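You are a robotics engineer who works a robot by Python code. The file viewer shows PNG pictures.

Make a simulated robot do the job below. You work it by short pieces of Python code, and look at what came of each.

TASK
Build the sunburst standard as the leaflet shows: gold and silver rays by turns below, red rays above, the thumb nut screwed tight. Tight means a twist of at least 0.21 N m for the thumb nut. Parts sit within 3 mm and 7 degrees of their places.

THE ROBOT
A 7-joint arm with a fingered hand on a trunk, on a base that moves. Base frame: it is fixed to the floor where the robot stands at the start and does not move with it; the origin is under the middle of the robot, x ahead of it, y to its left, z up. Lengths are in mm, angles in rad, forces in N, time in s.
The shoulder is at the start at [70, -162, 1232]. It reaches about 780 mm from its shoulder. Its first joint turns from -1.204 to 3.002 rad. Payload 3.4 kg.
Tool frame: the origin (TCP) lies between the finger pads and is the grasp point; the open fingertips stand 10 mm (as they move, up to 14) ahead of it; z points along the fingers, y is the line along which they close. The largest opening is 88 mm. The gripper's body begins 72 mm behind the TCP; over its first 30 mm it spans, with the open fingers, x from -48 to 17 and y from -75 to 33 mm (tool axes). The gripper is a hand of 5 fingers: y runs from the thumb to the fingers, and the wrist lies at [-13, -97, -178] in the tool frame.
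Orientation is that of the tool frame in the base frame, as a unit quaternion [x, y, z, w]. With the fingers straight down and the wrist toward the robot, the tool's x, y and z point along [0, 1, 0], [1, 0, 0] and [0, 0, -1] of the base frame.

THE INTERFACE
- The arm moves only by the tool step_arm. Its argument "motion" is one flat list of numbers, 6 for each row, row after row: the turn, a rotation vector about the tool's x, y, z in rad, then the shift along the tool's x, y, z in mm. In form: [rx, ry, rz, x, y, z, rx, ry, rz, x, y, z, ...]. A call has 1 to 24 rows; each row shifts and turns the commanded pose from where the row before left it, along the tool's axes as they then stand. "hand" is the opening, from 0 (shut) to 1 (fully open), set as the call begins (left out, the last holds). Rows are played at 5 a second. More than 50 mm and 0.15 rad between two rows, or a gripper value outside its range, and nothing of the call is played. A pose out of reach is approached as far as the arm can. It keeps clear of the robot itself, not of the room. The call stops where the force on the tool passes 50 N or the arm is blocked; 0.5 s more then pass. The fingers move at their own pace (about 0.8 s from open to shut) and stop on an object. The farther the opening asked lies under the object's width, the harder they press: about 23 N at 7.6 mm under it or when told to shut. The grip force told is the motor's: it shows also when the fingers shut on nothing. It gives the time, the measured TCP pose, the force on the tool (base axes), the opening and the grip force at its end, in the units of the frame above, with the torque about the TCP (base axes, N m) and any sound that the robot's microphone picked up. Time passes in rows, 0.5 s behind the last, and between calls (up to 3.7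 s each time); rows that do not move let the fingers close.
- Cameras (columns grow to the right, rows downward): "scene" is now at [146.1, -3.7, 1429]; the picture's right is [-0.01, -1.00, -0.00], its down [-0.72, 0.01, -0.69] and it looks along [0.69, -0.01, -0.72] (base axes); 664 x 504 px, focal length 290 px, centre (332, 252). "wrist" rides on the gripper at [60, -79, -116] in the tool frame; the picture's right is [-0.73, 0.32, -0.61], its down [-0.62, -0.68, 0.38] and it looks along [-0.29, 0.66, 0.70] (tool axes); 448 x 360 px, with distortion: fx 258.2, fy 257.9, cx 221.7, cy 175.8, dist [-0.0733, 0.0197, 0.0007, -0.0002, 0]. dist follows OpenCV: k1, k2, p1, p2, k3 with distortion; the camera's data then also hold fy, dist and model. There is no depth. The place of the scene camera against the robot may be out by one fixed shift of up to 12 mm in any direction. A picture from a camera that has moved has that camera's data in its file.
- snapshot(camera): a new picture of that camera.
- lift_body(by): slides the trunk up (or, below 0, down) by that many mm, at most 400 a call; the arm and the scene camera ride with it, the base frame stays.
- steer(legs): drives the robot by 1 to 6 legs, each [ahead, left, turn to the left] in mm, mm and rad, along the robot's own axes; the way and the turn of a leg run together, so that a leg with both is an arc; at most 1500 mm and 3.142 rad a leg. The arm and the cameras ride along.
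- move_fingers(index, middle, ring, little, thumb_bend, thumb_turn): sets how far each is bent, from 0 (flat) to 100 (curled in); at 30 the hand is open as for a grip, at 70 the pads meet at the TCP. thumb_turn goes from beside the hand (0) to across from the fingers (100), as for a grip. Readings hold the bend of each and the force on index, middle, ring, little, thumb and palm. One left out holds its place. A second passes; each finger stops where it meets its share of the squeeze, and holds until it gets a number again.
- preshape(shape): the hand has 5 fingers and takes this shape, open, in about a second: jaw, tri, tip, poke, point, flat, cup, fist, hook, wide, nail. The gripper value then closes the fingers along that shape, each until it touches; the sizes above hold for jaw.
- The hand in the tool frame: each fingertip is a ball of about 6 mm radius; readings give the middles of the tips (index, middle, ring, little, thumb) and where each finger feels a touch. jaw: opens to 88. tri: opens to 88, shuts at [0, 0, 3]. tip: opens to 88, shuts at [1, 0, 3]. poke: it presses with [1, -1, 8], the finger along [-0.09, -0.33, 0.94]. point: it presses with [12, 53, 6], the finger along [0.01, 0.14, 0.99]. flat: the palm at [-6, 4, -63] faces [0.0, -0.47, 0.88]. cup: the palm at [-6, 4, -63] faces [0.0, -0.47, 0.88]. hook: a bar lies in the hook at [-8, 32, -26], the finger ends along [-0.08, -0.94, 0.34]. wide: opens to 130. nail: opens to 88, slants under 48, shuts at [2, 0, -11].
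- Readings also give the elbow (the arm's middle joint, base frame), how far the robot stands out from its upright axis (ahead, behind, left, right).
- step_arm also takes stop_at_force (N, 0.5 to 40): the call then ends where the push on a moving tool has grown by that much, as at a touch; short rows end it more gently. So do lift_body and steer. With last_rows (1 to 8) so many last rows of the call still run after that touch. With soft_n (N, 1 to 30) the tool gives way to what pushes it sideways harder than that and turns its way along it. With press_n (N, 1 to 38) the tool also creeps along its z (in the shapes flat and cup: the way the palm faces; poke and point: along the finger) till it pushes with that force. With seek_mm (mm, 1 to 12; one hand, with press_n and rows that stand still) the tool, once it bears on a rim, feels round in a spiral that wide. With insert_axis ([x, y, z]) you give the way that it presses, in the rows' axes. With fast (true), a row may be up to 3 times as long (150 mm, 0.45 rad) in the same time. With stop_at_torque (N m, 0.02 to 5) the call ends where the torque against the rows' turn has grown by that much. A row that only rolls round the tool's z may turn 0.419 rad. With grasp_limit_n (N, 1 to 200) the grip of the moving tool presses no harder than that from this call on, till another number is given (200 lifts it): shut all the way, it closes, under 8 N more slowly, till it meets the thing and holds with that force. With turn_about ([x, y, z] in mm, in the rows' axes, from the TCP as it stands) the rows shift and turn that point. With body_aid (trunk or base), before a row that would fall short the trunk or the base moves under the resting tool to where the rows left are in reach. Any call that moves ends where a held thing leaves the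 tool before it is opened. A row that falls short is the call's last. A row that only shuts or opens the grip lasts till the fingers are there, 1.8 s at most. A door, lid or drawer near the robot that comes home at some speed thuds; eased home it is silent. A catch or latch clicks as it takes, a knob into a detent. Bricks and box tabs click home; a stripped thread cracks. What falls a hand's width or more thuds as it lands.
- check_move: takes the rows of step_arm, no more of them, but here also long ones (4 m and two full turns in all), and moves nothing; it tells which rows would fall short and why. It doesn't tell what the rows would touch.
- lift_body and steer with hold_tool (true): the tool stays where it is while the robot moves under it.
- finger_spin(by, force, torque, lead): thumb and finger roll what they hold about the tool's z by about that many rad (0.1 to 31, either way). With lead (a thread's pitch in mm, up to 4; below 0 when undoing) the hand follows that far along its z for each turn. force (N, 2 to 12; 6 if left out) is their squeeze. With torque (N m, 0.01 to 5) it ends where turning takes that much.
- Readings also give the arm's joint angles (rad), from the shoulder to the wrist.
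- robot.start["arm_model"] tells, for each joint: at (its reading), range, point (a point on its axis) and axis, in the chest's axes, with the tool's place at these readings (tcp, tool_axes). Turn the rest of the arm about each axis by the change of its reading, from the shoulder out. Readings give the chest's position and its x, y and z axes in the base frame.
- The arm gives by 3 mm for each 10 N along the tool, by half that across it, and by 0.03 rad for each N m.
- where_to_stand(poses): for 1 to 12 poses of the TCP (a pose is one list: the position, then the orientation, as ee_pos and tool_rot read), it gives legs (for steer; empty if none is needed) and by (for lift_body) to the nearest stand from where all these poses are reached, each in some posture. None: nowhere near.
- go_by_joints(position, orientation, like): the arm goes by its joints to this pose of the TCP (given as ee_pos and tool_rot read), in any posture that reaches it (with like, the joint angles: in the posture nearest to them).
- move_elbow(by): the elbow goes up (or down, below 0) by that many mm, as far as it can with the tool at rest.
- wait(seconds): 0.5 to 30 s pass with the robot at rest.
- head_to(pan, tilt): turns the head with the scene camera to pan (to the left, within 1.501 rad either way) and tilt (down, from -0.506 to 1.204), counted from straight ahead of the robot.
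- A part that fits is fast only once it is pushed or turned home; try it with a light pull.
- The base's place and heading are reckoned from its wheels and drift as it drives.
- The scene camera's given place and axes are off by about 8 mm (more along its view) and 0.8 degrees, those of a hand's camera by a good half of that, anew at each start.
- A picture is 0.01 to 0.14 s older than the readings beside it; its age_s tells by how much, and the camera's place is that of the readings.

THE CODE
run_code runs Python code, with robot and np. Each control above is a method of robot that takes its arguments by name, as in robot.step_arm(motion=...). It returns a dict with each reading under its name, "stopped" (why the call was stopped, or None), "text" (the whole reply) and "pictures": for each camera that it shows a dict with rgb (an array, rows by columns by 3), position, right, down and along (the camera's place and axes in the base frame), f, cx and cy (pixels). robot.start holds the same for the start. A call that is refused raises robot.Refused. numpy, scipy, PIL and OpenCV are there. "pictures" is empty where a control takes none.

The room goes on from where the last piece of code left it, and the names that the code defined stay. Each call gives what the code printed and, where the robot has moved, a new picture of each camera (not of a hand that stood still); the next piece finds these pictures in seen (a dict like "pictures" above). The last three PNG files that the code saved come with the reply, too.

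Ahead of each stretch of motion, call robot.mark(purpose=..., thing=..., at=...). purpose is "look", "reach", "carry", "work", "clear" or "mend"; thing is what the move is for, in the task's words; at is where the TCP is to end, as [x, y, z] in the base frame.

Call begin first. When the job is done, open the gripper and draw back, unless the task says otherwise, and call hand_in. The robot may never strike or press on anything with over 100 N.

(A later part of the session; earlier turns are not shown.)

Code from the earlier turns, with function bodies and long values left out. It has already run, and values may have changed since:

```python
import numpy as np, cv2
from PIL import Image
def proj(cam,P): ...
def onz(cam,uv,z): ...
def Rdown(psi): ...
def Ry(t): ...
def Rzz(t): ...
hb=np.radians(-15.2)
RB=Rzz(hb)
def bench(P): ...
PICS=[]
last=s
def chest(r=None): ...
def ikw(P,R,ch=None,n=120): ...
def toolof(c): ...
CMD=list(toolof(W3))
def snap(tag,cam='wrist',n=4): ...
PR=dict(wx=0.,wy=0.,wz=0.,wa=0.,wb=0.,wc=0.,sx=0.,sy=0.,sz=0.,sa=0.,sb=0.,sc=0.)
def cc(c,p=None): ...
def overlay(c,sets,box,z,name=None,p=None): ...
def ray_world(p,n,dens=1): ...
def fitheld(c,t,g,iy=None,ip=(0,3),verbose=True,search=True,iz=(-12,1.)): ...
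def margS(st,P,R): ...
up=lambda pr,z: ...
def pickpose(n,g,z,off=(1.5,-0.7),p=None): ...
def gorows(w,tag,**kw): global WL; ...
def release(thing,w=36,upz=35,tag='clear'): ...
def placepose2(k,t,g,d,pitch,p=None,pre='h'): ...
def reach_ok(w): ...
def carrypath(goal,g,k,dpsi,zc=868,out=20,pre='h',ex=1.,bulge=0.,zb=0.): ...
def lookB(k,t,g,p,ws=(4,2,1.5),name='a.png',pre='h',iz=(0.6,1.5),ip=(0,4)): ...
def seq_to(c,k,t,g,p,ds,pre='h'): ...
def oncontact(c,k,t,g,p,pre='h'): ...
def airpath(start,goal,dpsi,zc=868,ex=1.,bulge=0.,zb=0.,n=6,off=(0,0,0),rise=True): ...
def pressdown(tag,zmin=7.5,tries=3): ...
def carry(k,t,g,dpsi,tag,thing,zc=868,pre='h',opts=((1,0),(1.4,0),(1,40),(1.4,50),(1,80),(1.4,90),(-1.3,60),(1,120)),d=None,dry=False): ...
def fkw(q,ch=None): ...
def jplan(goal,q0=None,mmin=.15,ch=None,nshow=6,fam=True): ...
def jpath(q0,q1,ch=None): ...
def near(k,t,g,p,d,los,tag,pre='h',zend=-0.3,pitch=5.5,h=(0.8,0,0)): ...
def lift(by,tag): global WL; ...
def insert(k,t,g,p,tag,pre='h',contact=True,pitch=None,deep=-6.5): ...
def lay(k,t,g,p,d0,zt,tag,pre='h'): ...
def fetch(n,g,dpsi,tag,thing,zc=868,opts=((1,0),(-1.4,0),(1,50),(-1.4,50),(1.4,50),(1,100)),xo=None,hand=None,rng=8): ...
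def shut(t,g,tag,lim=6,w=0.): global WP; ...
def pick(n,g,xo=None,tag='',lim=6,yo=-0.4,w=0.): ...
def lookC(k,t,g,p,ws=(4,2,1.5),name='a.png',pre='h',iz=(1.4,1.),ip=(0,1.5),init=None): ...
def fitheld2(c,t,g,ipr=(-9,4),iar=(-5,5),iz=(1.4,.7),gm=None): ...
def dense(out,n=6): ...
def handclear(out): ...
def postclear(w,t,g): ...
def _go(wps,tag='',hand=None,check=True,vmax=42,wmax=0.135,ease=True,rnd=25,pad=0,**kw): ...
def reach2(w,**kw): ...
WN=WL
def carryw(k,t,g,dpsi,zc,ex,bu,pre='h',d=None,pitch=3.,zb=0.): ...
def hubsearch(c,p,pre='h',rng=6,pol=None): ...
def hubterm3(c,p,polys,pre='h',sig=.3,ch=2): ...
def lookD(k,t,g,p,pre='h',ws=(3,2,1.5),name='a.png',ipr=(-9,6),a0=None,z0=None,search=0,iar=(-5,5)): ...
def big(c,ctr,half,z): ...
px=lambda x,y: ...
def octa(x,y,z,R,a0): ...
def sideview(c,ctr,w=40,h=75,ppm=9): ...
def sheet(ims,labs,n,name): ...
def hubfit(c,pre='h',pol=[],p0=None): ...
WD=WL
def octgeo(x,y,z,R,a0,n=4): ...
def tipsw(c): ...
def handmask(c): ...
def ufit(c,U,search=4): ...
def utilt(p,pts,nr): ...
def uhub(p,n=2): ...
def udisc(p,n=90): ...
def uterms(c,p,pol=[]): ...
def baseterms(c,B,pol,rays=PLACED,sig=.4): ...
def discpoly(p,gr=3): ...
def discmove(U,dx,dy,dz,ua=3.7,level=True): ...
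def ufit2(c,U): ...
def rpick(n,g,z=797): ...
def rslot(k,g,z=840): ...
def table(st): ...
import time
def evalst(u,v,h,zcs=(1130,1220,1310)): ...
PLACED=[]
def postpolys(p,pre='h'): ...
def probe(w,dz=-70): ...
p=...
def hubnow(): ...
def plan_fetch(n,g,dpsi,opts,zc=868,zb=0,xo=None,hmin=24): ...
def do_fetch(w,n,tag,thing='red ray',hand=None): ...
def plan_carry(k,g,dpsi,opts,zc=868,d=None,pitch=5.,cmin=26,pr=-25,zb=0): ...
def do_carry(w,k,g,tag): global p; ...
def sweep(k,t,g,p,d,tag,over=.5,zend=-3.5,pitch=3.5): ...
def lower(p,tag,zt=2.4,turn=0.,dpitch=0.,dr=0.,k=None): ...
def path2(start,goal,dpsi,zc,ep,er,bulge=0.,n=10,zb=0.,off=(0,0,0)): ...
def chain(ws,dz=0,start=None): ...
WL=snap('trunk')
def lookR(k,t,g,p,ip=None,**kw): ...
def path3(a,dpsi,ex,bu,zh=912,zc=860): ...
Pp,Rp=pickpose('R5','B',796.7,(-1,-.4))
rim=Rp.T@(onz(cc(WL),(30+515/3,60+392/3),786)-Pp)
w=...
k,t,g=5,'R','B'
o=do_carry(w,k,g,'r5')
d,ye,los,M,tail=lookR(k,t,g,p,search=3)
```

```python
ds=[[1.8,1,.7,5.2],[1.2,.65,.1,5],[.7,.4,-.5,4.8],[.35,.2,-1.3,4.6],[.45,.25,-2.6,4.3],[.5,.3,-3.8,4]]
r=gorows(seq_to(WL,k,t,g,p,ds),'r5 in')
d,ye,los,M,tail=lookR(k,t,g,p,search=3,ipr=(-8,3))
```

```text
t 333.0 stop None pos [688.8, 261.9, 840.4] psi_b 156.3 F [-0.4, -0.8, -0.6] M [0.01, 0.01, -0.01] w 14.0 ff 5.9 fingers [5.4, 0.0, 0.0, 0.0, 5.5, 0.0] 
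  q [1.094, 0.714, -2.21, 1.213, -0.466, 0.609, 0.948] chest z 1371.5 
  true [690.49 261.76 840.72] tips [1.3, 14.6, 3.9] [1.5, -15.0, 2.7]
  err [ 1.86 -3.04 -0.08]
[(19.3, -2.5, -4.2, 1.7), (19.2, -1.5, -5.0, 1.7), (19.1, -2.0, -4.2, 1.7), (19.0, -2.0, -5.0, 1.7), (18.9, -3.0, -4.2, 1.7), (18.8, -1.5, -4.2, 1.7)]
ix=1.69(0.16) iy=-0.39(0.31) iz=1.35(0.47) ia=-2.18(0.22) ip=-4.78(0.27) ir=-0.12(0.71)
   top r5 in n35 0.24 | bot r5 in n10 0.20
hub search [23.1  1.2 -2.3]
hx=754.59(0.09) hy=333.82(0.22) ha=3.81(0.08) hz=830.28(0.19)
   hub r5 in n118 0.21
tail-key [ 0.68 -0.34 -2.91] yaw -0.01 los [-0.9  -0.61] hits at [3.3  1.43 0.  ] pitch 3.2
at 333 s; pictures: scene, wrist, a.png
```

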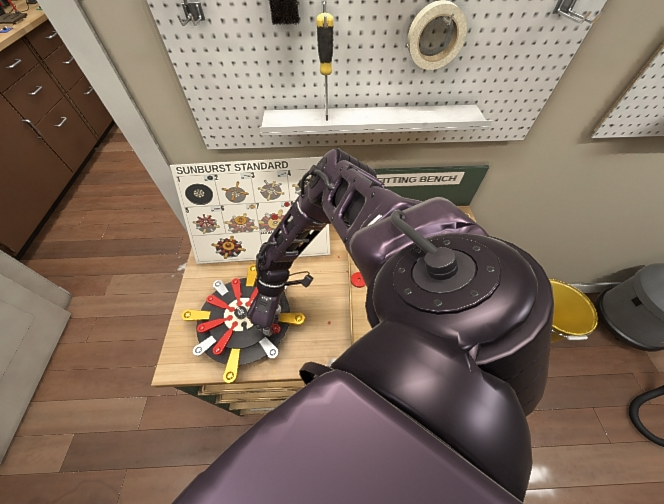

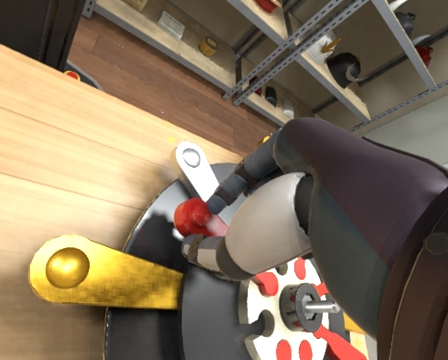

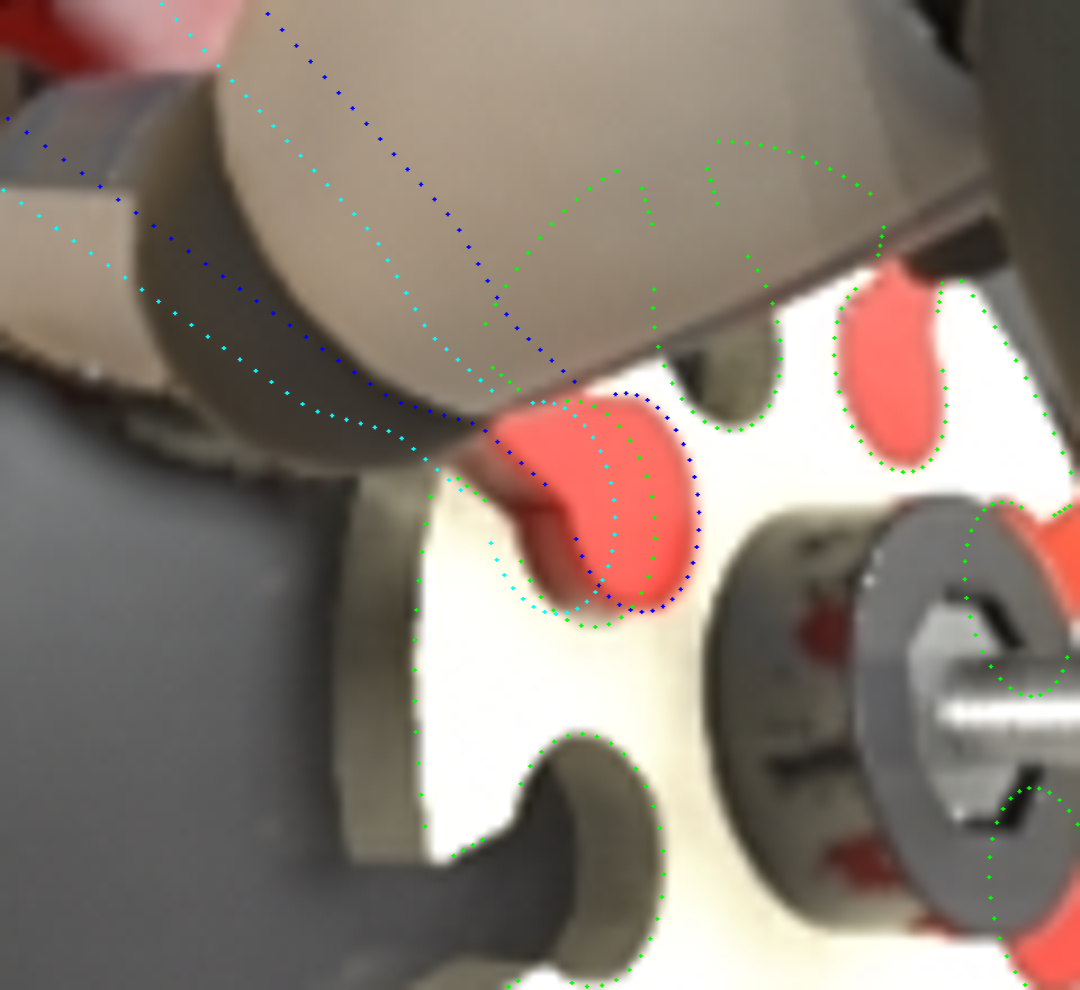

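```python
r=lower(p,'r5',dpitch=-2.3,zt=3.,turn=.2)
d,ye,los,M,tail=lookR(k,t,g,p,search=3,ipr=(-7,1))
```

```text
t 334.4 stop None pos [688.8, 262.4, 833.8] psi_b 156.3 F [0.1, -0.2, -0.4] M [0.03, -0.01, -0.01] w 14.3 ff 6.5 fingers [5.8, 0.2, 0.1, 0.0, 5.9, 0.0] 
  q [1.049, 0.724, -2.166, 1.201, -0.457, 0.586, 0.885] chest z 1371.5 
  true [691.13 260.76 833.45] tips [0.0, 13.6, 4.0] [1.5, -15.0, 2.7]
  err [ 2.25 -3.82  0.09]
[[1.1, 10.6, 4.5], None, None, None, [1.0, -10.3, 3.3]]
[(17.8, -2.5, -5.5, 1.7), (17.7, -3.0, -4.8, 2.5), (17.7, -2.5, -4.8, 1.7), (17.7, -3.0, -4.8, 1.7), (17.6, -2.5, -4.8, 2.5), (17.6, -3.5, -4.0, 2.5)]
ix=1.63(0.18) iy=-0.67(0.31) iz=1.68(0.49) ia=-2.10(0.24) ip=-4.30(0.29) ir=1.23(0.80)
   top r5 lay n38 0.51 | bot r5 lay n12 0.28
hub search [23.   0.5  0.5]
hx=754.59(0.10) hy=332.76(0.25) ha=3.92(0.09) hz=830.99(0.20)
   hub r5 lay n114 0.30
tail-key [-0.49  0.39 -7.77] yaw -0.04 los [-0.99 -0.64] hits at [7.2  5.33 0.  ] pitch 0.2
at 334 s; pictures: scene, wrist, a.png
```

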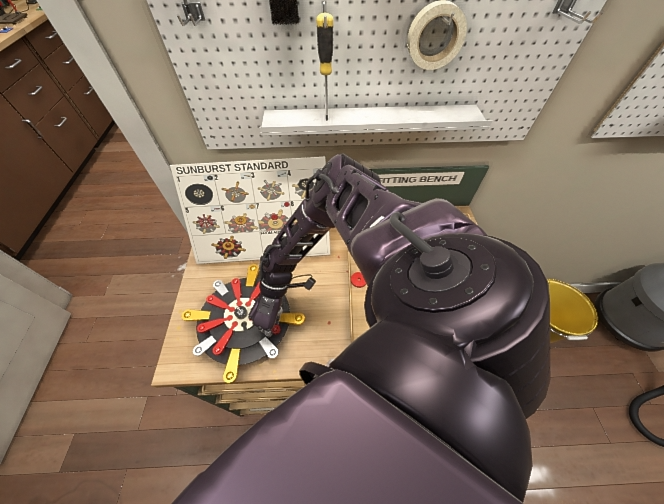

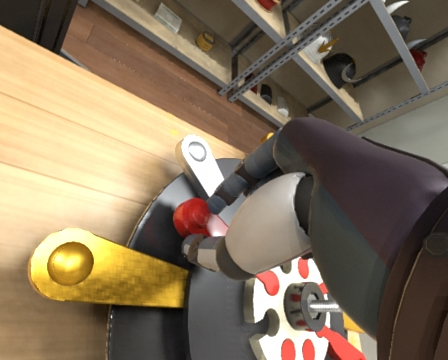

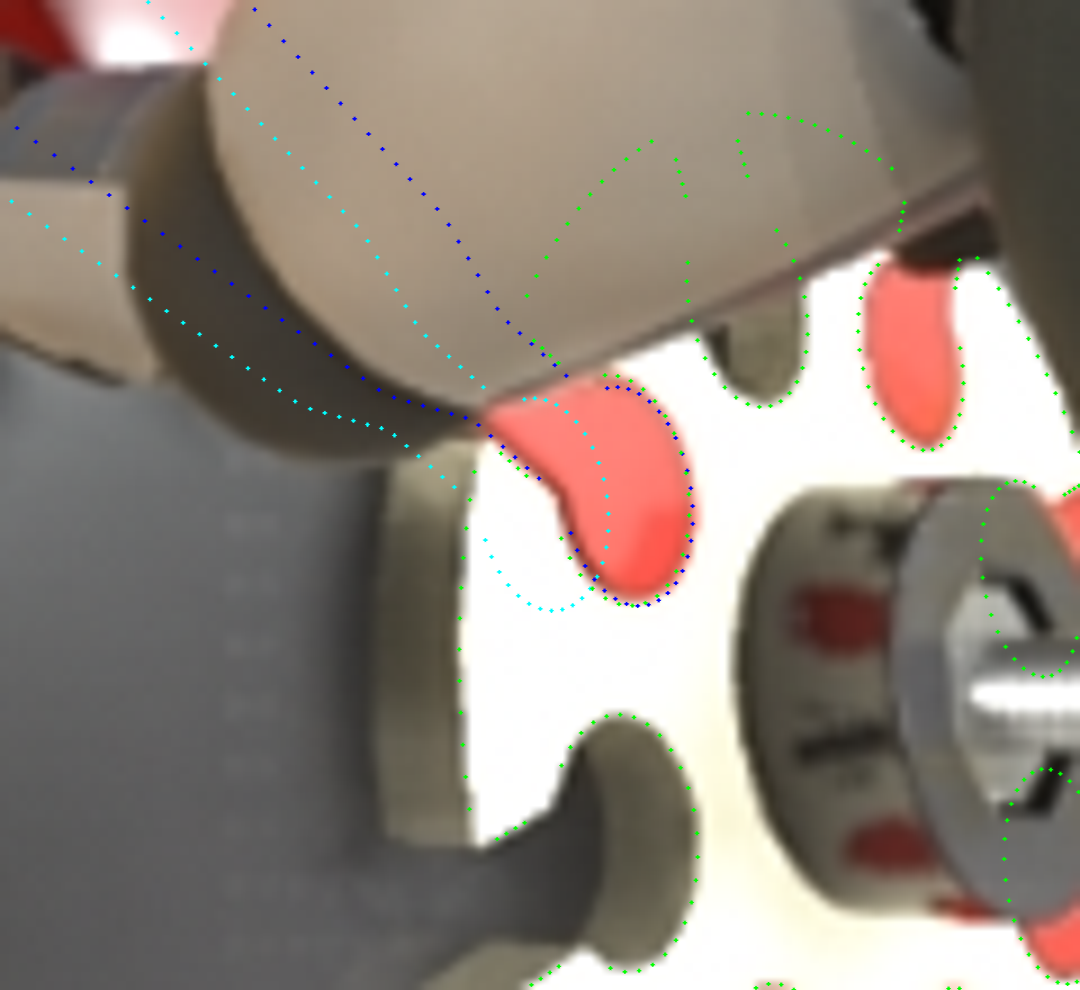

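```python
r=release('red ray',w=30,upz=48,tag='r5 clear');PLACED.append((5,'R'))
hubnow();SC=snap('r5 clear','scene',8)
big(SC,[860,-330,790],45,12).save('a.png')
GR={'A':43,'B':66};PR.update(ua=3.8)
def bestpsi(st,P,ps=range(-120,151,15)):
    m=[margS(st,np.array(P,float),Rdown(np.radians(x))) for x in ps];i=int(np.argmax(m));return round(float(m[i]),2),list(ps)[i]
out=[]
for v in (90,60,30,0,-30):
    for h in (.7,.85,1.,1.15,1.3):
        for zc in (1130,1190,1250):
            st=(216,v,h,zc);m=[margS(st,*rpick('R7','A')),margS(st,*rslot(6,'A',845)),margS(st,*rpick('R8','B')),margS(st,*rslot(4,'B',845))]
            out.append((min(m),st,np.round(m,2)))
out.sort(key=lambda x:-x[0])
for o in out[:10]:print(o[1],o[2],'post',bestpsi(o[1],[751,333,870]),'cover',bestpsi(o[1],[850,-300,800]),'nut',bestpsi(o[1],[787,-373,797]),'washer',bestpsi(o[1],[776,-10,797]))
```

```text
t 336.6 stop None pos [687.8, 261.8, 880.8] psi_b 156.4 F [0.0, 0.2, -0.5] M [-0.01, 0.02, 0.03] w 29.5 ff 0.0 fingers [0.0, 0.0, 0.0, 0.0, 0.0, 0.0] 
  q [1.227, 0.785, -2.255, 1.386, -0.569, 0.604, 1.103] chest z 1370.1 
  true [690.32 261.94 881.91] tips [0.3, 21.1, 3.9] [0.9, -21.9, 1.4]
  err [ 1.44 -2.64  0.56]
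hub search [23.5  1.6  2.3]
hx=753.81(0.07) hy=334.47(0.19) ha=3.88(0.07) hz=831.72(0.22)
   hub r5 clear n148 0.25
(216, 60, 0.85, 1130) [0.36 0.29 0.27 0.74] post (0.72, 75) cover (0.94, 30) nut (0.82, 30) washer (0.82, 75)
(216, 30, 1.0, 1130) [0.48 0.27 0.3  0.73] post (0.7, 75) cover (0.83, 30) nut (0.75, 30) washer (0.8, 75)
(216, 30, 0.85, 1130) [0.49 0.31 0.26 0.72] post (0.69, 75) cover (0.94, 0) nut (0.82, 30) washer (0.81, 75)
(216, 60, 1.0, 1130) [0.32 0.26 0.31 0.71] post (0.7, 90) cover (0.83, 30) nut (0.73, 15) washer (0.77, 75)
(216, 0, 1.0, 1130) [0.6  0.28 0.24 0.76] post (0.73, 75) cover (0.85, 30) nut (0.74, 45) washer (0.84, 75)
(216, 0, 1.15, 1130) [0.53 0.23 0.29 0.76] post (0.74, 75) cover (0.76, 45) nut (0.69, 15) washer (0.82, 90)
(216, -30, 1.15, 1130) [0.65 0.26 0.23 0.75] post (0.72, 75) cover (0.82, 45) nut (0.7, 30) washer (0.84, 75)
(216, -30, 1.3, 1130) [0.52 0.23 0.47 0.73] post (0.72, 75) cover (0.74, 30) nut (0.68, 0) washer (0.89, 90)
(216, 30, 1.15, 1130) [0.38 0.22 0.35 0.77] post (0.72, 75) cover (0.77, 30) nut (0.69, 15) washer (0.89, 90)
(216, 0, 0.85, 1130) [0.59 0.25 0.21 0.64] post (0.55, 60) cover (0.84, 30) nut (0.82, 30) washer (0.8, 60)
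at 337 s; pictures: scene, wrist, a.png
```

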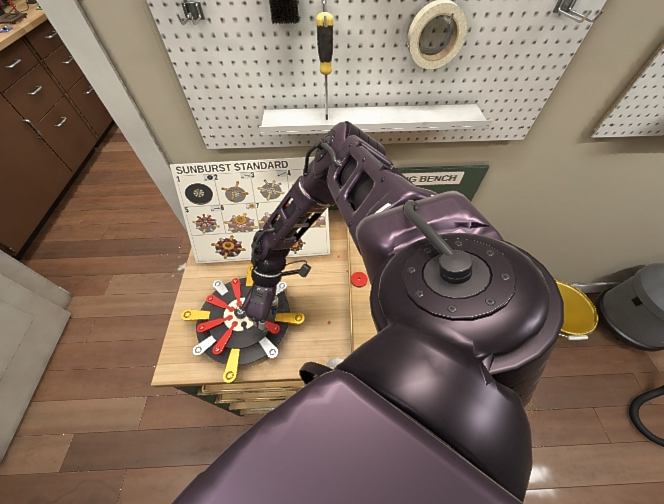

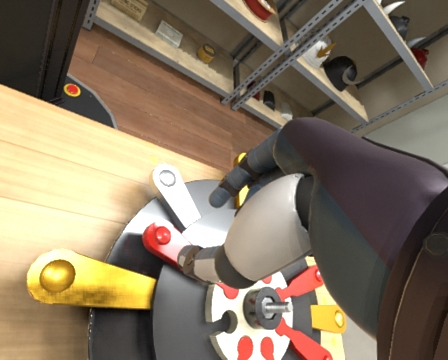

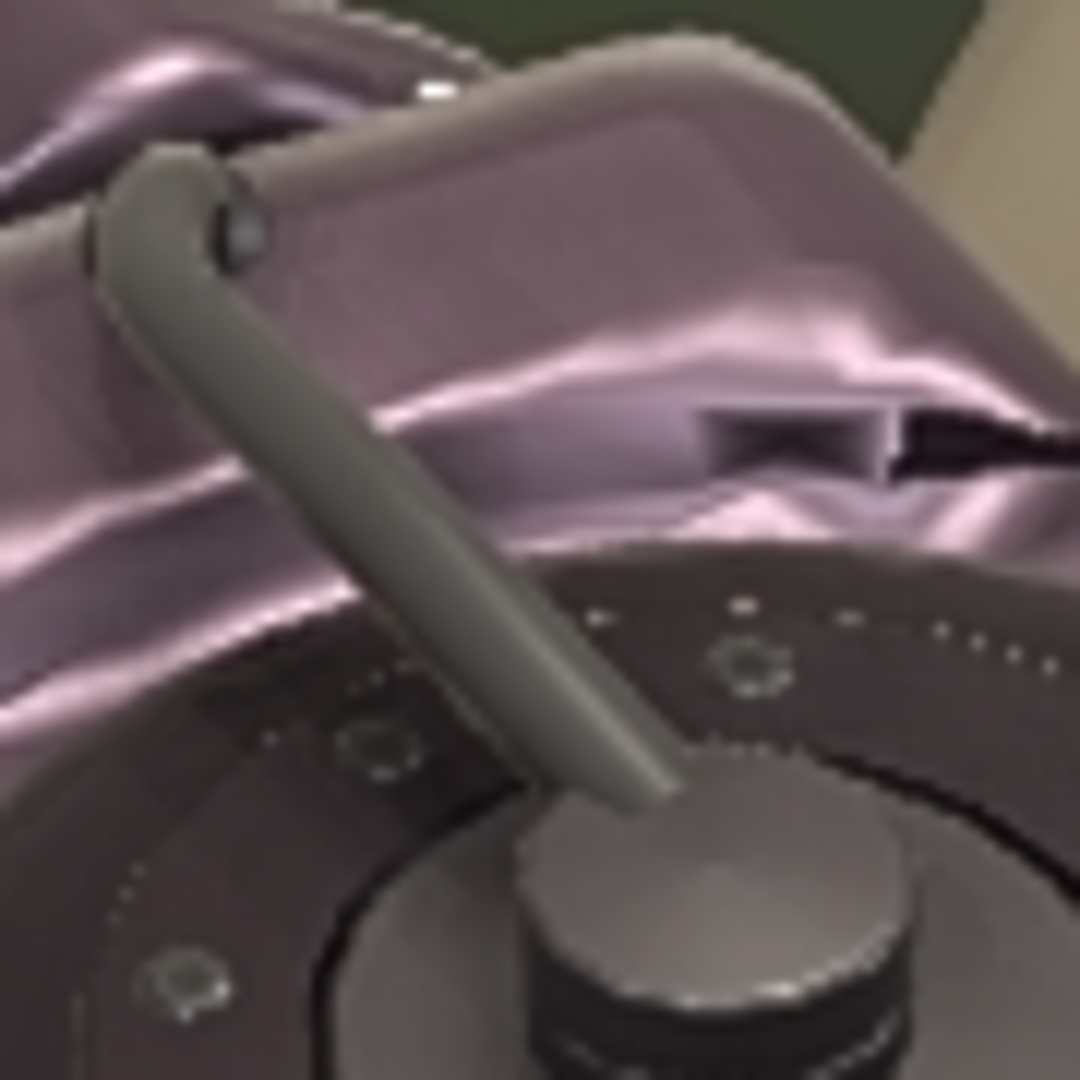

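```python
print([(i,c['tag']) for i,c in enumerate(PICS) if c['cam']=='scene'])
c=WN;overlay(c,[(ray_world(PR,n,2)[0],(0,0,255)) for n in ('R7','R8')],(0,60,160,260),5,'b.png')
c=PICS[21];u,v=proj(cc(c),[870,-370,790])[0].astype(int);overlay(c,[(ray_world(PR,n,1)[0],(0,0,255)) for n in ('R7','R8')],(u-40,v-35,u+40,v+35),12,'a.png')
def standT(st):
    u,v,h,zc=st;cp,cR=chest();x0,y0,h0=last['robot x, y, heading'];Pn=RB@np.array([u,v,0.]);Q=Rzz(h0-(h+hb))
    return lambda P,R:(np.array([x0,y0,0])+Q@(P-Pn)+[0,0,cp[2]-zc],Q@R)
def invT(st):
    u,v,h,zc=st;x0,y0,h0=last['robot x, y, heading'];Pn=RB@np.array([u,v,0.]);Q=Rzz((h+hb)-h0)
    return (Pn+Q@(CMD[0]-np.array([x0,y0,0])),Q@CMD[1])
CMD[:]=toolof(WL)
def rehearse(st,ws):
    T=standT(st);return chain([T(*x) for x in ws])
for st in ((216,30,.85,1130),(216,20,.95,1130),(216,20,.95,1170),(216,0,1.,1130),(216,-30,1.15,1130),(216,-20,1.3,1130)):
    s0=invT(st);a7=up(rpick('R7','A'),24);s6=rslot(6,'A',852);a8=up(rpick('R8','B'),24);s4=rslot(4,'B',856)
    f7=[s0]+airpath(s0,a7,-.88*np.pi,zc=860,n=7)+[up(a7,-25)];c7=airpath(up(a7,-25),s6,.1*np.pi,zc=868,n=7)+[up(s6,-20)]
    f8=airpath(up(s6,20),a8,-.5*np.pi,zc=860,n=5)+[up(a8,-25)];c8=airpath(up(a8,-25),s4,1.02*np.pi,zc=875,n=7)+[up(s4,-24)]
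    print(st,s0[0].round(),'\n  7:',rehearse(st,f7+c7)[:130],'\n  8:',rehearse(st,[s0,up(s6,20)]+f8+c8)[:130])
```

```text
[(0, 'start'), (2, 'drive1'), (4, 'drive2'), (6, 'nail'), (9, 'g1 hover1'), (18, 'g1 near'), (21, 'g1 near2'), (103, 'disc over'), (107, 'disc stud'), (171, 'r5 clear')]
(216, 30, 0.85, 1130) [637.  20. 882.] 
  7: would fall short: row 10, 17, 18, 19, 20 (row 10: joint 1, 7 at its end (1 is at the shoulder); short by 15.0 mm and 0.0 rad; anot 
  8: would fall short: row 2, 3, 4, 5, 6, 7, 8, 9, 10, 11, 12, 13, 14, 15, 16, 17 (row 2: joint 6, 7 at its end (1 is at the shoulder);
(216, 20, 0.95, 1130) [627.  52. 882.] 
  7: would fall short: row 17, 18, 19, 20 (row 17: joint 1, 2 at its end (1 is at the shoulder); short by 38.0 mm and 0.017 rad; anothe 
  8: would fall short: row 2, 3, 4, 5, 6, 7, 8, 9, 10, 11, 12, 13, 14, 15, 16, 17 (row 2: joint 6, 7 at its end (1 is at the shoulder);
(216, 20, 0.95, 1170) [627.  52. 882.] 
  7: would fall short: row 9, 10, 11, 17, 18, 19, 20 (row 9: joint 1, 7 at its end (1 is at the shoulder); short by 10.0 mm and 0.035 r 
  8: would fall short: row 2, 3, 4, 5, 6, 7, 8, 9, 10, 11, 12, 13, 14, 15, 16, 17 (row 2: joint 6, 7 at its end (1 is at the shoulder);
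(216, 0, 1.0, 1130) [617.  54. 882.] 
  7: would fall short: row 17, 18, 19, 20 (row 17: joint 1, 2 at its end (1 is at the shoulder); short by 36.0 mm and 0.017 rad; anothe 
  8: would fall short: row 2, 3, 4, 5, 6, 7, 8, 9, 10, 11, 12, 13, 14, 15, 16, 17 (row 2: joint 6, 7 at its end (1 is at the shoulder);
(216, -30, 1.15, 1130) [588.  84. 882.] 
  7: would fall short: row 18, 19, 20 (row 18: joint 1, 2 at its end (1 is at the shoulder); short by 90.0 mm and 0.035 rad; another po 
  8: would fall short: row 2, 3, 4, 5, 6, 7, 8, 9, 10, 11, 12, 13, 14, 15, 16, 17 (row 2: joint 6, 7 at its end (1 is at the shoulder);
(216, -20, 1.3, 1130) [561. 150. 882.] 
  7: would fall short: row 19, 20 (row 19: joint 1, 2 at its end (1 is at the shoulder); short by 18.0 mm and 0.017 rad; another postur 
  8: would fall short: row 2, 3, 4, 5, 6, 7, 8, 9, 10, 11, 12, 13, 14, 15, 16, 17 (row 2: joint 6, 7 at its end (1 is at the shoulder);
at 337 s; pictures: scene, wrist, b.png, a.png
```

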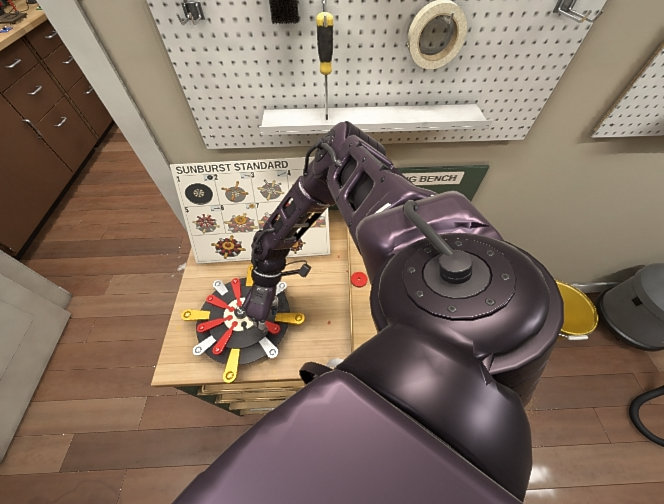

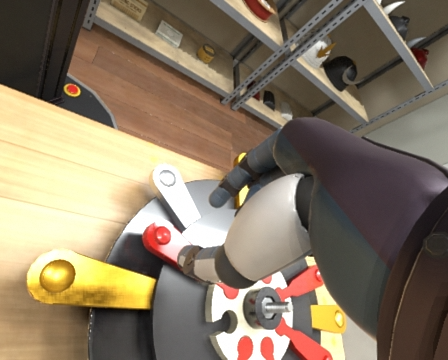

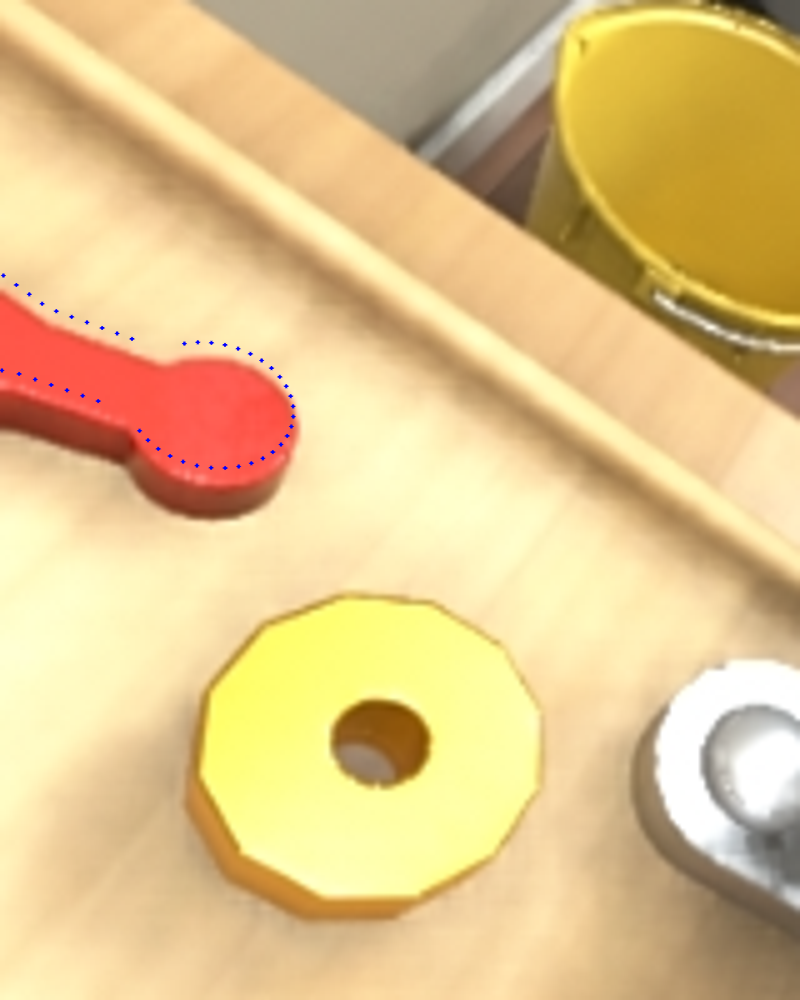

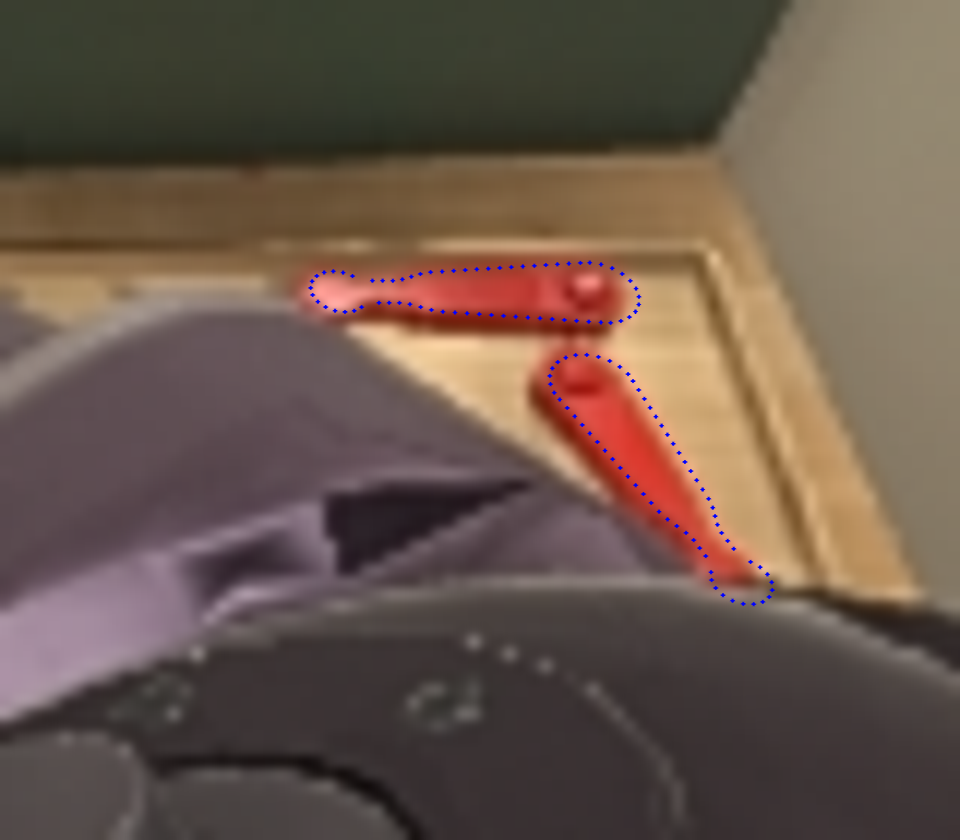

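```python
a7=up(rpick('R7','A'),24);s6=rslot(6,'A',852);a8=up(rpick('R8','B'),24);s4=rslot(4,'B',856)
def short(t):return 'OK' if t.startswith('every') else t[18:60]
t0=time.time()
for st in ((218,40,.95,1130),(218,20,.95,1150),(218,0,1.,1170),(218,-30,1.1,1170),(218,-30,1.1,1210),(218,-60,1.2,1220),(218,-60,1.4,1220)):
    s0=invT(st);res=[]
    for bu in (-60,0,60):
        f7=[s0]+airpath(s0,a7,-.88*np.pi,zc=850,n=7)+[up(a7,-25)];c7=airpath(up(a7,-25),s6,.1*np.pi,zc=858,n=8,bulge=bu)+[up(s6,-20)]
        res.append(short(rehearse(st,f7+c7)))
    print(st,[round(float(margS(st,*x)),2) for x in (up(a7,-25),s6,up(a8,-25),s4)],res)
print(time.time()-t0)
```

```text
(218, 40, 0.95, 1130) [0.47, 0.24, 0.29, 0.75] ['row 18, 19, 20, 21 (row 18: joint 1, 2 at ', 'row 18, 19, 20, 21 (row 18: joint 1, 2 at ', 'row 18, 19, 20, 21 (row 18: joint 1, 2 at ']
(218, 20, 0.95, 1150) [0.46, 0.26, 0.29, 0.77] ['row 10, 17, 18, 19, 20, 21 (row 10: joint ', 'row 10, 18, 19, 20, 21 (row 10: joint 1, 7', 'row 10, 18, 19, 20, 21 (row 10: joint 1, 7']
(218, 0, 1.0, 1170) [0.41, 0.3, 0.31, 0.76] ['row 10, 17, 18, 19, 20, 21 (row 10: joint ', 'row 10, 17, 18, 19, 20, 21 (row 10: joint ', 'row 10, 17, 18, 19, 20, 21 (row 10: joint ']
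(218, -30, 1.1, 1170) [0.48, 0.32, 0.35, 0.76] ['row 10, 17, 18, 19, 20, 21 (row 10: joint ', 'row 10, 17, 18, 19, 20, 21 (row 10: joint ', 'row 10, 17, 18, 19, 20, 21 (row 10: joint ']
(218, -30, 1.1, 1210) [0.22, 0.33, 0.09, 0.82] ['row 9, 10, 11, 16, 17, 18, 19, 20, 21 (row', 'row 9, 10, 11, 16, 17, 18, 19, 20, 21 (row', 'row 9, 10, 11, 12, 14, 15, 16, 17, 18, 19,']
(218, -60, 1.2, 1220) [0.19, 0.39, 0.03, 0.74] ['row 9, 10, 11, 16, 17, 18, 19, 20, 21 (row', 'row 9, 10, 11, 16, 17, 18, 19, 20, 21 (row', 'row 9, 10, 11, 14, 15, 16, 17, 18, 19, 20,']
(218, -60, 1.4, 1220) [0.0, 0.37, 0.0, 0.88] ['row 14, 15, 16, 17, 18, 19, 20, 21 (row 14', 'row 14, 15, 16, 17, 18, 19, 20, 21 (row 14', 'OK']
42.37573719024658
at 337 s; pictures: scene, wrist
```

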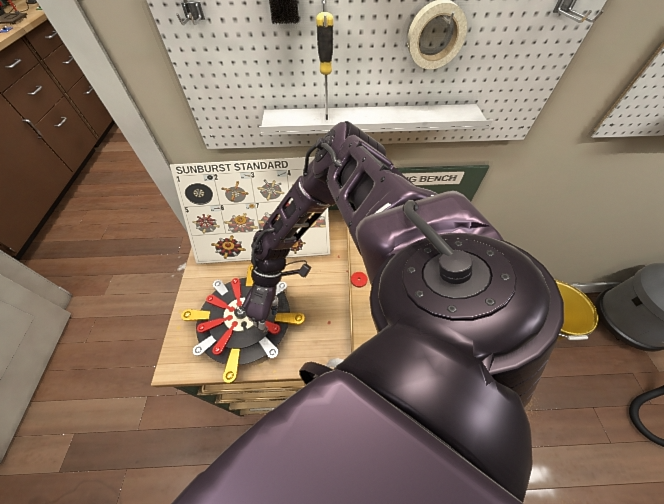

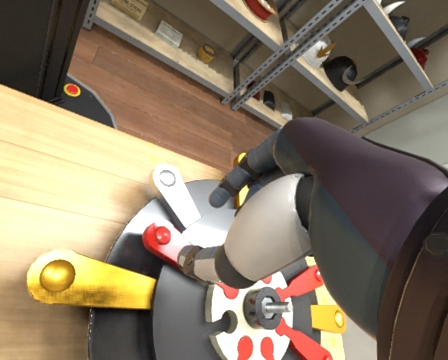

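```python
def fam(st,P,R,n=36,zmin=960):
    u,v,h,zc=st;cp=RB@np.array([u,v,zc]);cR=Rzz(h+hb);q,m,el=ikw(P,R,(cp,cR),n)
    for a_,b,e in zip(q,m,el):
        if e[2]>zmin and a_[1]>0 and b>.05:print('   ',a_.round(2),round(b,2),bench(e).round())
st=(218,20,.95,1150)
for nm,x in (('R7',up(a7,-24)),('mid',(np.array([835,-60,860.]),Rdown(np.radians(-8)))),('slot6',s6),('R8',up(a8,-24))):
    print(nm);fam(st,*x)
```

```text
R7
    [ 1.42  0.89  2.37  0.84 -1.28 -0.6  -1.17] 0.2 [ 695.  -22. 1103.]
    [ 1.49  0.94  2.47  0.84 -1.41 -0.52 -1.2 ] 0.09 [ 696.  -32. 1114.]
    [ 1.51  1.42 -2.51  0.84  2.11 -0.25  0.35] 0.05 [ 670. -143. 1124.]
    [ 1.1   1.47 -1.94  0.84  1.85 -0.32  0.45] 0.63 [ 664. -154. 1114.]
    [ 0.47  1.46 -1.16  0.84  1.65 -0.4   0.49] 0.8 [ 657. -163. 1103.]
    [ 0.08  1.42 -0.6   0.84  1.5  -0.48  0.49] 0.8 [ 651. -169. 1090.]
    [-0.08  1.36 -0.28  0.84  1.36 -0.55  0.47] 0.8 [ 645. -173. 1077.]
    [-0.13  1.3  -0.07  0.84  1.23 -0.63  0.43] 0.79 [ 640. -175. 1062.]
    [-0.13  1.23  0.09  0.84  1.11 -0.7   0.39] 0.72 [ 635. -173. 1047.]
    [-0.1   1.17  0.22  0.84  1.   -0.76  0.33] 0.65 [ 631. -170. 1033.]
    [-0.06  1.11  0.34  0.84  0.89 -0.82  0.27] 0.59 [ 628. -163. 1019.]
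    [-0.    1.05  0.46  0.84  0.78 -0.88  0.2 ] 0.53 [ 625. -155. 1006.]
    [ 0.06  0.99  0.57  0.84  0.66 -0.93  0.13] 0.48 [ 624. -144.  995.]
    [ 0.12  0.94  0.68  0.84  0.55 -0.98  0.05] 0.44 [ 624. -132.  986.]
    [ 0.19  0.89  0.78  0.84  0.44 -1.01 -0.03] 0.4 [ 625. -118.  978.]
    [ 0.27  0.84  0.89  0.84  0.32 -1.04 -0.12] 0.37 [ 627. -104.  973.]
    [ 0.35  0.81  0.99  0.84  0.21 -1.06 -0.2 ] 0.35 [630. -89. 971.]
    [ 0.43  0.77  1.1   0.84  0.09 -1.07 -0.29] 0.34 [634. -74. 970.]
    [ 0.51  0.75  1.2   0.84 -0.02 -1.07 -0.37] 0.34 [639. -59. 973.]
    [ 0.59  0.73  1.31  0.84 -0.14 -1.07 -0.46] 0.34 [644. -46. 978.]
    [ 0.68  0.71  1.41  0.84 -0.25 -1.05 -0.55] 0.36 [650. -33. 985.]
    [ 0.76  0.71  1.52  0.84 -0.37 -1.03 -0.63] 0.38 [656. -22. 995.]
    [ 0.85  0.71  1.63  0.84 -0.48 -1.   -0.71] 0.41 [ 663.  -14. 1006.]
    [ 0.93  0.71  1.73  0.84 -0.59 -0.96 -0.79] 0.45 [ 669.   -7. 1019.]
    [ 1.02  0.73  1.84  0.84 -0.7  -0.91 -0.87] 0.5 [ 675.   -3. 1032.]
    [ 1.1   0.75  1.95  0.84 -0.82 -0.86 -0.94] 0.55 [ 680.   -2. 1047.]
    [ 1.18  0.77  2.05  0.84 -0.93 -0.8  -1.01] 0.51 [ 685.   -3. 1061.]
    [ 1.26  0.81  2.16  0.84 -1.04 -0.74 -1.07] 0.41 [ 689.   -7. 1076.]
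    [ 1.34  0.85  2.26  0.84 -1.16 -0.67 -1.12] 0.3 [ 692.  -13. 1090.]
    [1.42 0.89 2.37 0.84 1.86 0.6  1.98] 0.2 [ 695.  -22. 1103.]
    [1.49 0.94 2.47 0.84 1.73 0.52 1.94] 0.09 [ 696.  -32. 1114.]
    [ 1.51  1.42 -2.51  0.84 -1.04  0.25 -2.79] 0.05 [ 670. -143. 1124.]
    [ 1.1   1.47 -1.94  0.84 -1.29  0.32 -2.69] 0.31 [ 664. -154. 1114.]
    [ 0.47  1.46 -1.16  0.84 -1.49  0.4  -2.65] 0.35 [ 657. -163. 1103.]
    [ 0.08  1.42 -0.6   0.84 -1.64  0.48 -2.65] 0.35 [ 651. -169. 1090.]
    [-0.08  1.36 -0.28  0.84 -1.78  0.55 -2.67] 0.33 [ 645. -173. 1077.]
    [-0.13  1.3  -0.07  0.84 -1.91  0.63 -2.71] 0.29 [ 640. -175. 1062.]
    [-0.13  1.23  0.09  0.84 -2.03  0.7  -2.76] 0.25 [ 635. -173. 1047.]
    [-0.1   1.17  0.22  0.84 -2.14  0.76 -2.81] 0.19 [ 631. -170. 1033.]
    [-0.06  1.11  0.34  0.84 -2.25  0.82 -2.87] 0.13 [ 628. -163. 1019.]
    [-0.    1.05  0.46  0.84 -2.37  0.88 -2.94] 0.06 [ 625. -155. 1006.]
    [0.76 0.71 1.52 0.84 2.78 1.03 2.51] 0.09 [656. -22. 995.]
    [0.85 0.71 1.63 0.84 2.66 1.   2.43] 0.2 [ 663.  -14. 1006.]
    [0.93 0.71 1.73 0.84 2.55 0.96 2.35] 0.31 [ 669.   -7. 1019.]
    [1.02 0.73 1.84 0.84 2.44 0.91 2.27] 0.42 [ 675.   -3. 1032.]
    [1.1  0.75 1.95 0.84 2.33 0.86 2.2 ] 0.54 [ 680.   -2. 1047.]
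    [1.18 0.77 2.05 0.84 2.21 0.8  2.14] 0.51 [ 685.   -3. 1061.]
    [1.26 0.81 2.16 0.84 2.1  0.74 2.07] 0.41 [ 689.   -7. 1076.]
    [1.34 0.85 2.26 0.84 1.98 0.67 2.02] 0.3 [ 692.  -13. 1090.]
mid
    [ 1.92  1.24 -2.42  1.86  0.78 -1.06  1.79] 0.14 [ 689.  -87. 1170.]
    [ 1.55  1.32 -1.95  1.86  0.75 -1.16  1.67] 0.25 [ 686. -103. 1138.]
    [ 1.02  1.33 -1.31  1.86  0.7  -1.26  1.55] 0.15 [ 679. -113. 1103.]
    [ 0.6   1.26 -0.8   1.86  0.64 -1.35  1.43] 0.06 [ 669. -118. 1068.]
    [ 1.96  0.04  2.48  1.86 -0.51 -0.44 -1.94] 0.09 [ 583.  205. 1247.]
    [ 1.92  1.24 -2.42  1.86 -2.36  1.06 -1.35] 0.14 [ 689.  -87. 1170.]
    [ 1.55  1.32 -1.95  1.86 -2.4   1.16 -1.47] 0.25 [ 686. -103. 1138.]
    [ 1.02  1.33 -1.31  1.86 -2.44  1.26 -1.59] 0.15 [ 679. -113. 1103.]
    [ 0.6   1.26 -0.8   1.86 -2.5   1.35 -1.71] 0.06 [ 669. -118. 1068.]
    [1.96 0.04 2.48 1.86 2.63 0.44 1.2 ] 0.09 [ 583.  205. 1247.]
    [-0.92  2.51 -0.14  1.86  0.68 -0.53  2.56] 0.05 [ 663.   51. 1278.]
    [-0.91  2.38 -0.04  1.86  0.76 -0.63  2.36] 0.18 [ 674.   18. 1266.]
    [-0.91  2.26  0.09  1.86  0.8  -0.74  2.19] 0.24 [ 682.  -13. 1249.]
    [-0.94  2.13  0.23  1.86  0.81 -0.84  2.04] 0.21 [ 688.  -42. 1227.]
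    [-1.03  2.01  0.43  1.86  0.81 -0.95  1.91] 0.12 [ 690.  -67. 1200.]
    [-0.92  2.51 -0.14  1.86 -2.46  0.53 -0.58] 0.05 [ 663.   51. 1278.]
    [-0.91  2.38 -0.04  1.86 -2.38  0.63 -0.78] 0.18 [ 674.   18. 1266.]
    [-0.91  2.26  0.09  1.86 -2.34  0.74 -0.95] 0.24 [ 682.  -13. 1249.]
    [-0.94  2.13  0.23  1.86 -2.33  0.84 -1.1 ] 0.21 [ 688.  -42. 1227.]
    [-1.03  2.01  0.43  1.86 -2.34  0.95 -1.23] 0.12 [ 690.  -67. 1200.]
slot6
    [ 1.76  0.25 -2.38  1.39  1.19 -1.01  2.01] 0.18 [ 610.  198. 1188.]
    [ 1.68  0.31 -2.22  1.39  1.09 -1.12  1.95] 0.29 [ 623.  186. 1166.]
    [ 1.59  0.37 -2.05  1.39  0.99 -1.23  1.89] 0.19 [ 632.  175. 1143.]
    [ 1.49  0.41 -1.87  1.39  0.89 -1.32  1.81] 0.09 [ 638.  166. 1117.]
    [ 1.76  0.25 -2.38  1.39 -1.95  1.01 -1.13] 0.18 [ 610.  198. 1188.]
    [ 1.68  0.31 -2.22  1.39 -2.05  1.12 -1.19] 0.29 [ 623.  186. 1166.]
    [ 1.59  0.37 -2.05  1.39 -2.15  1.23 -1.26] 0.19 [ 632.  175. 1143.]
    [ 1.49  0.41 -1.87  1.39 -2.26  1.32 -1.33] 0.09 [ 638.  166. 1117.]
R8
    [ 1.39  1.28 -2.28  0.78  1.5  -1.08  1.97] 0.29 [ 684. -101. 1112.]
    [ 1.19  1.31 -1.93  0.78  1.34 -1.15  1.96] 0.27 [ 680. -110. 1102.]
    [ 0.95  1.32 -1.53  0.78  1.19 -1.22  1.93] 0.2 [ 675. -117. 1091.]
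    [ 0.71  1.31 -1.13  0.78  1.04 -1.28  1.9 ] 0.13 [ 670. -123. 1079.]
    [ 0.53  1.27 -0.79  0.78  0.9  -1.34  1.86] 0.07 [ 666. -125. 1066.]
    [ 0.69  0.66  1.1   0.78 -0.93 -1.33  1.1 ] 0.09 [649. -12. 983.]
    [ 0.76  0.64  1.22  0.78 -1.08 -1.27  1.06] 0.15 [652.   1. 989.]
    [ 0.83  0.62  1.34  0.78 -1.23 -1.2   1.03] 0.21 [656.  12. 997.]
    [ 0.91  0.61  1.46  0.78 -1.38 -1.13  1.01] 0.28 [ 661.   21. 1007.]
    [ 0.98  0.61  1.58  0.78 -1.53 -1.06  1.  ] 0.35 [ 665.   29. 1018.]
    [ 1.06  0.61  1.7   0.78 -1.69 -0.99  1.01] 0.43 [ 670.   34. 1031.]
    [ 1.13  0.62  1.83  0.78 -1.86 -0.92  1.03] 0.5 [ 675.   36. 1044.]
    [ 1.2   0.64  1.95  0.78 -2.04 -0.85  1.06] 0.56 [ 679.   37. 1057.]
    [ 1.27  0.67  2.07  0.78 -2.24 -0.79  1.11] 0.5 [ 684.   35. 1071.]
    [ 1.34  0.7   2.19  0.78 -2.45 -0.74  1.19] 0.38 [ 688.   30. 1084.]
    [ 1.4   0.74  2.31  0.78 -2.68 -0.7   1.28] 0.18 [ 691.   23. 1096.]
    [ 1.46  0.78  2.43  0.78  0.22  0.68 -1.76] 0.13 [ 694.   14. 1106.]
    [ 1.39  1.28 -2.28  0.78 -1.64  1.08 -1.17] 0.29 [ 684. -101. 1112.]
    [ 1.19  1.31 -1.93  0.78 -1.8   1.15 -1.19] 0.27 [ 680. -110. 1102.]
    [ 0.95  1.32 -1.53  0.78 -1.95  1.22 -1.21] 0.2 [ 675. -117. 1091.]
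    [ 0.71  1.31 -1.13  0.78 -2.1   1.28 -1.24] 0.13 [ 670. -123. 1079.]
    [ 0.53  1.27 -0.79  0.78 -2.25  1.34 -1.28] 0.07 [ 666. -125. 1066.]
    [ 0.69  0.66  1.1   0.78  2.21  1.33 -2.04] 0.09 [649. -12. 983.]
    [ 0.76  0.64  1.22  0.78  2.06  1.27 -2.08] 0.15 [652.   1. 989.]
    [ 0.83  0.62  1.34  0.78  1.91  1.2  -2.11] 0.21 [656.  12. 997.]
    [ 0.91  0.61  1.46  0.78  1.76  1.13 -2.13] 0.28 [ 661.   21. 1007.]
    [ 0.98  0.61  1.58  0.78  1.61  1.06 -2.14] 0.35 [ 665.   29. 1018.]
    [ 1.06  0.61  1.7   0.78  1.45  0.99 -2.13] 0.43 [ 670.   34. 1031.]
    [ 1.13  0.62  1.83  0.78  1.28  0.92 -2.12] 0.5 [ 675.   36. 1044.]
    [ 1.2   0.64  1.95  0.78  1.1   0.85 -2.08] 0.56 [ 679.   37. 1057.]
    [ 1.27  0.67  2.07  0.78  0.9   0.79 -2.03] 0.5 [ 684.   35. 1071.]
    [ 1.34  0.7   2.19  0.78  0.69  0.74 -1.96] 0.38 [ 688.   30. 1084.]
    [ 1.4   0.74  2.31  0.78  0.46  0.7  -1.86] 0.26 [ 691.   23. 1096.]
at 337 s; pictures: none, as the robot has not moved
```

```python
cam=cc(WD)
print('backboard foot',[bench(onz(cam,uv,780)).round() for uv in ((146,41),(175,76),(205,112),(350,300))])
print('tray back rim top',[bench(onz(cam,uv,794)).round() for uv in ((181,97),(205,132),(322,295),(355,338))])
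print('R7',bench(np.array([PR['R7x'],PR['R7y'],0])),bench(rpick('R7','A')[0]))
Image.fromarray(overlay(WD,[],(0,0,448,360),2)).save('a.png')
c1=PICS[21];c2=PICS[171];print(c1['position'],c2['position'])
Image.fromarray(np.vstack([overlay(c1,[],(200,0,664,200),2),overlay(c2,[],(200,60,664,260),2)])).save('b.png')
```

```text
backboard foot [array([1036.,  289.,  780.]), array([1041.,  240.,  780.]), array([1046.,  187.,  780.]), array([1062., -118.,  780.])]
tray back rim top [array([1012.,  208.,  794.]), array([1009.,  165.,  794.]), array([1007.,  -52.,  794.]), array([1009., -122.,  794.])]
R7 [985.29 -97.3    0.  ] [ 983.36 -140.25  797.  ]
[ 395.   194.9 1514. ] [ 394.9  194.5 1553.7]
at 337 s; pictures: a.png, b.png
```

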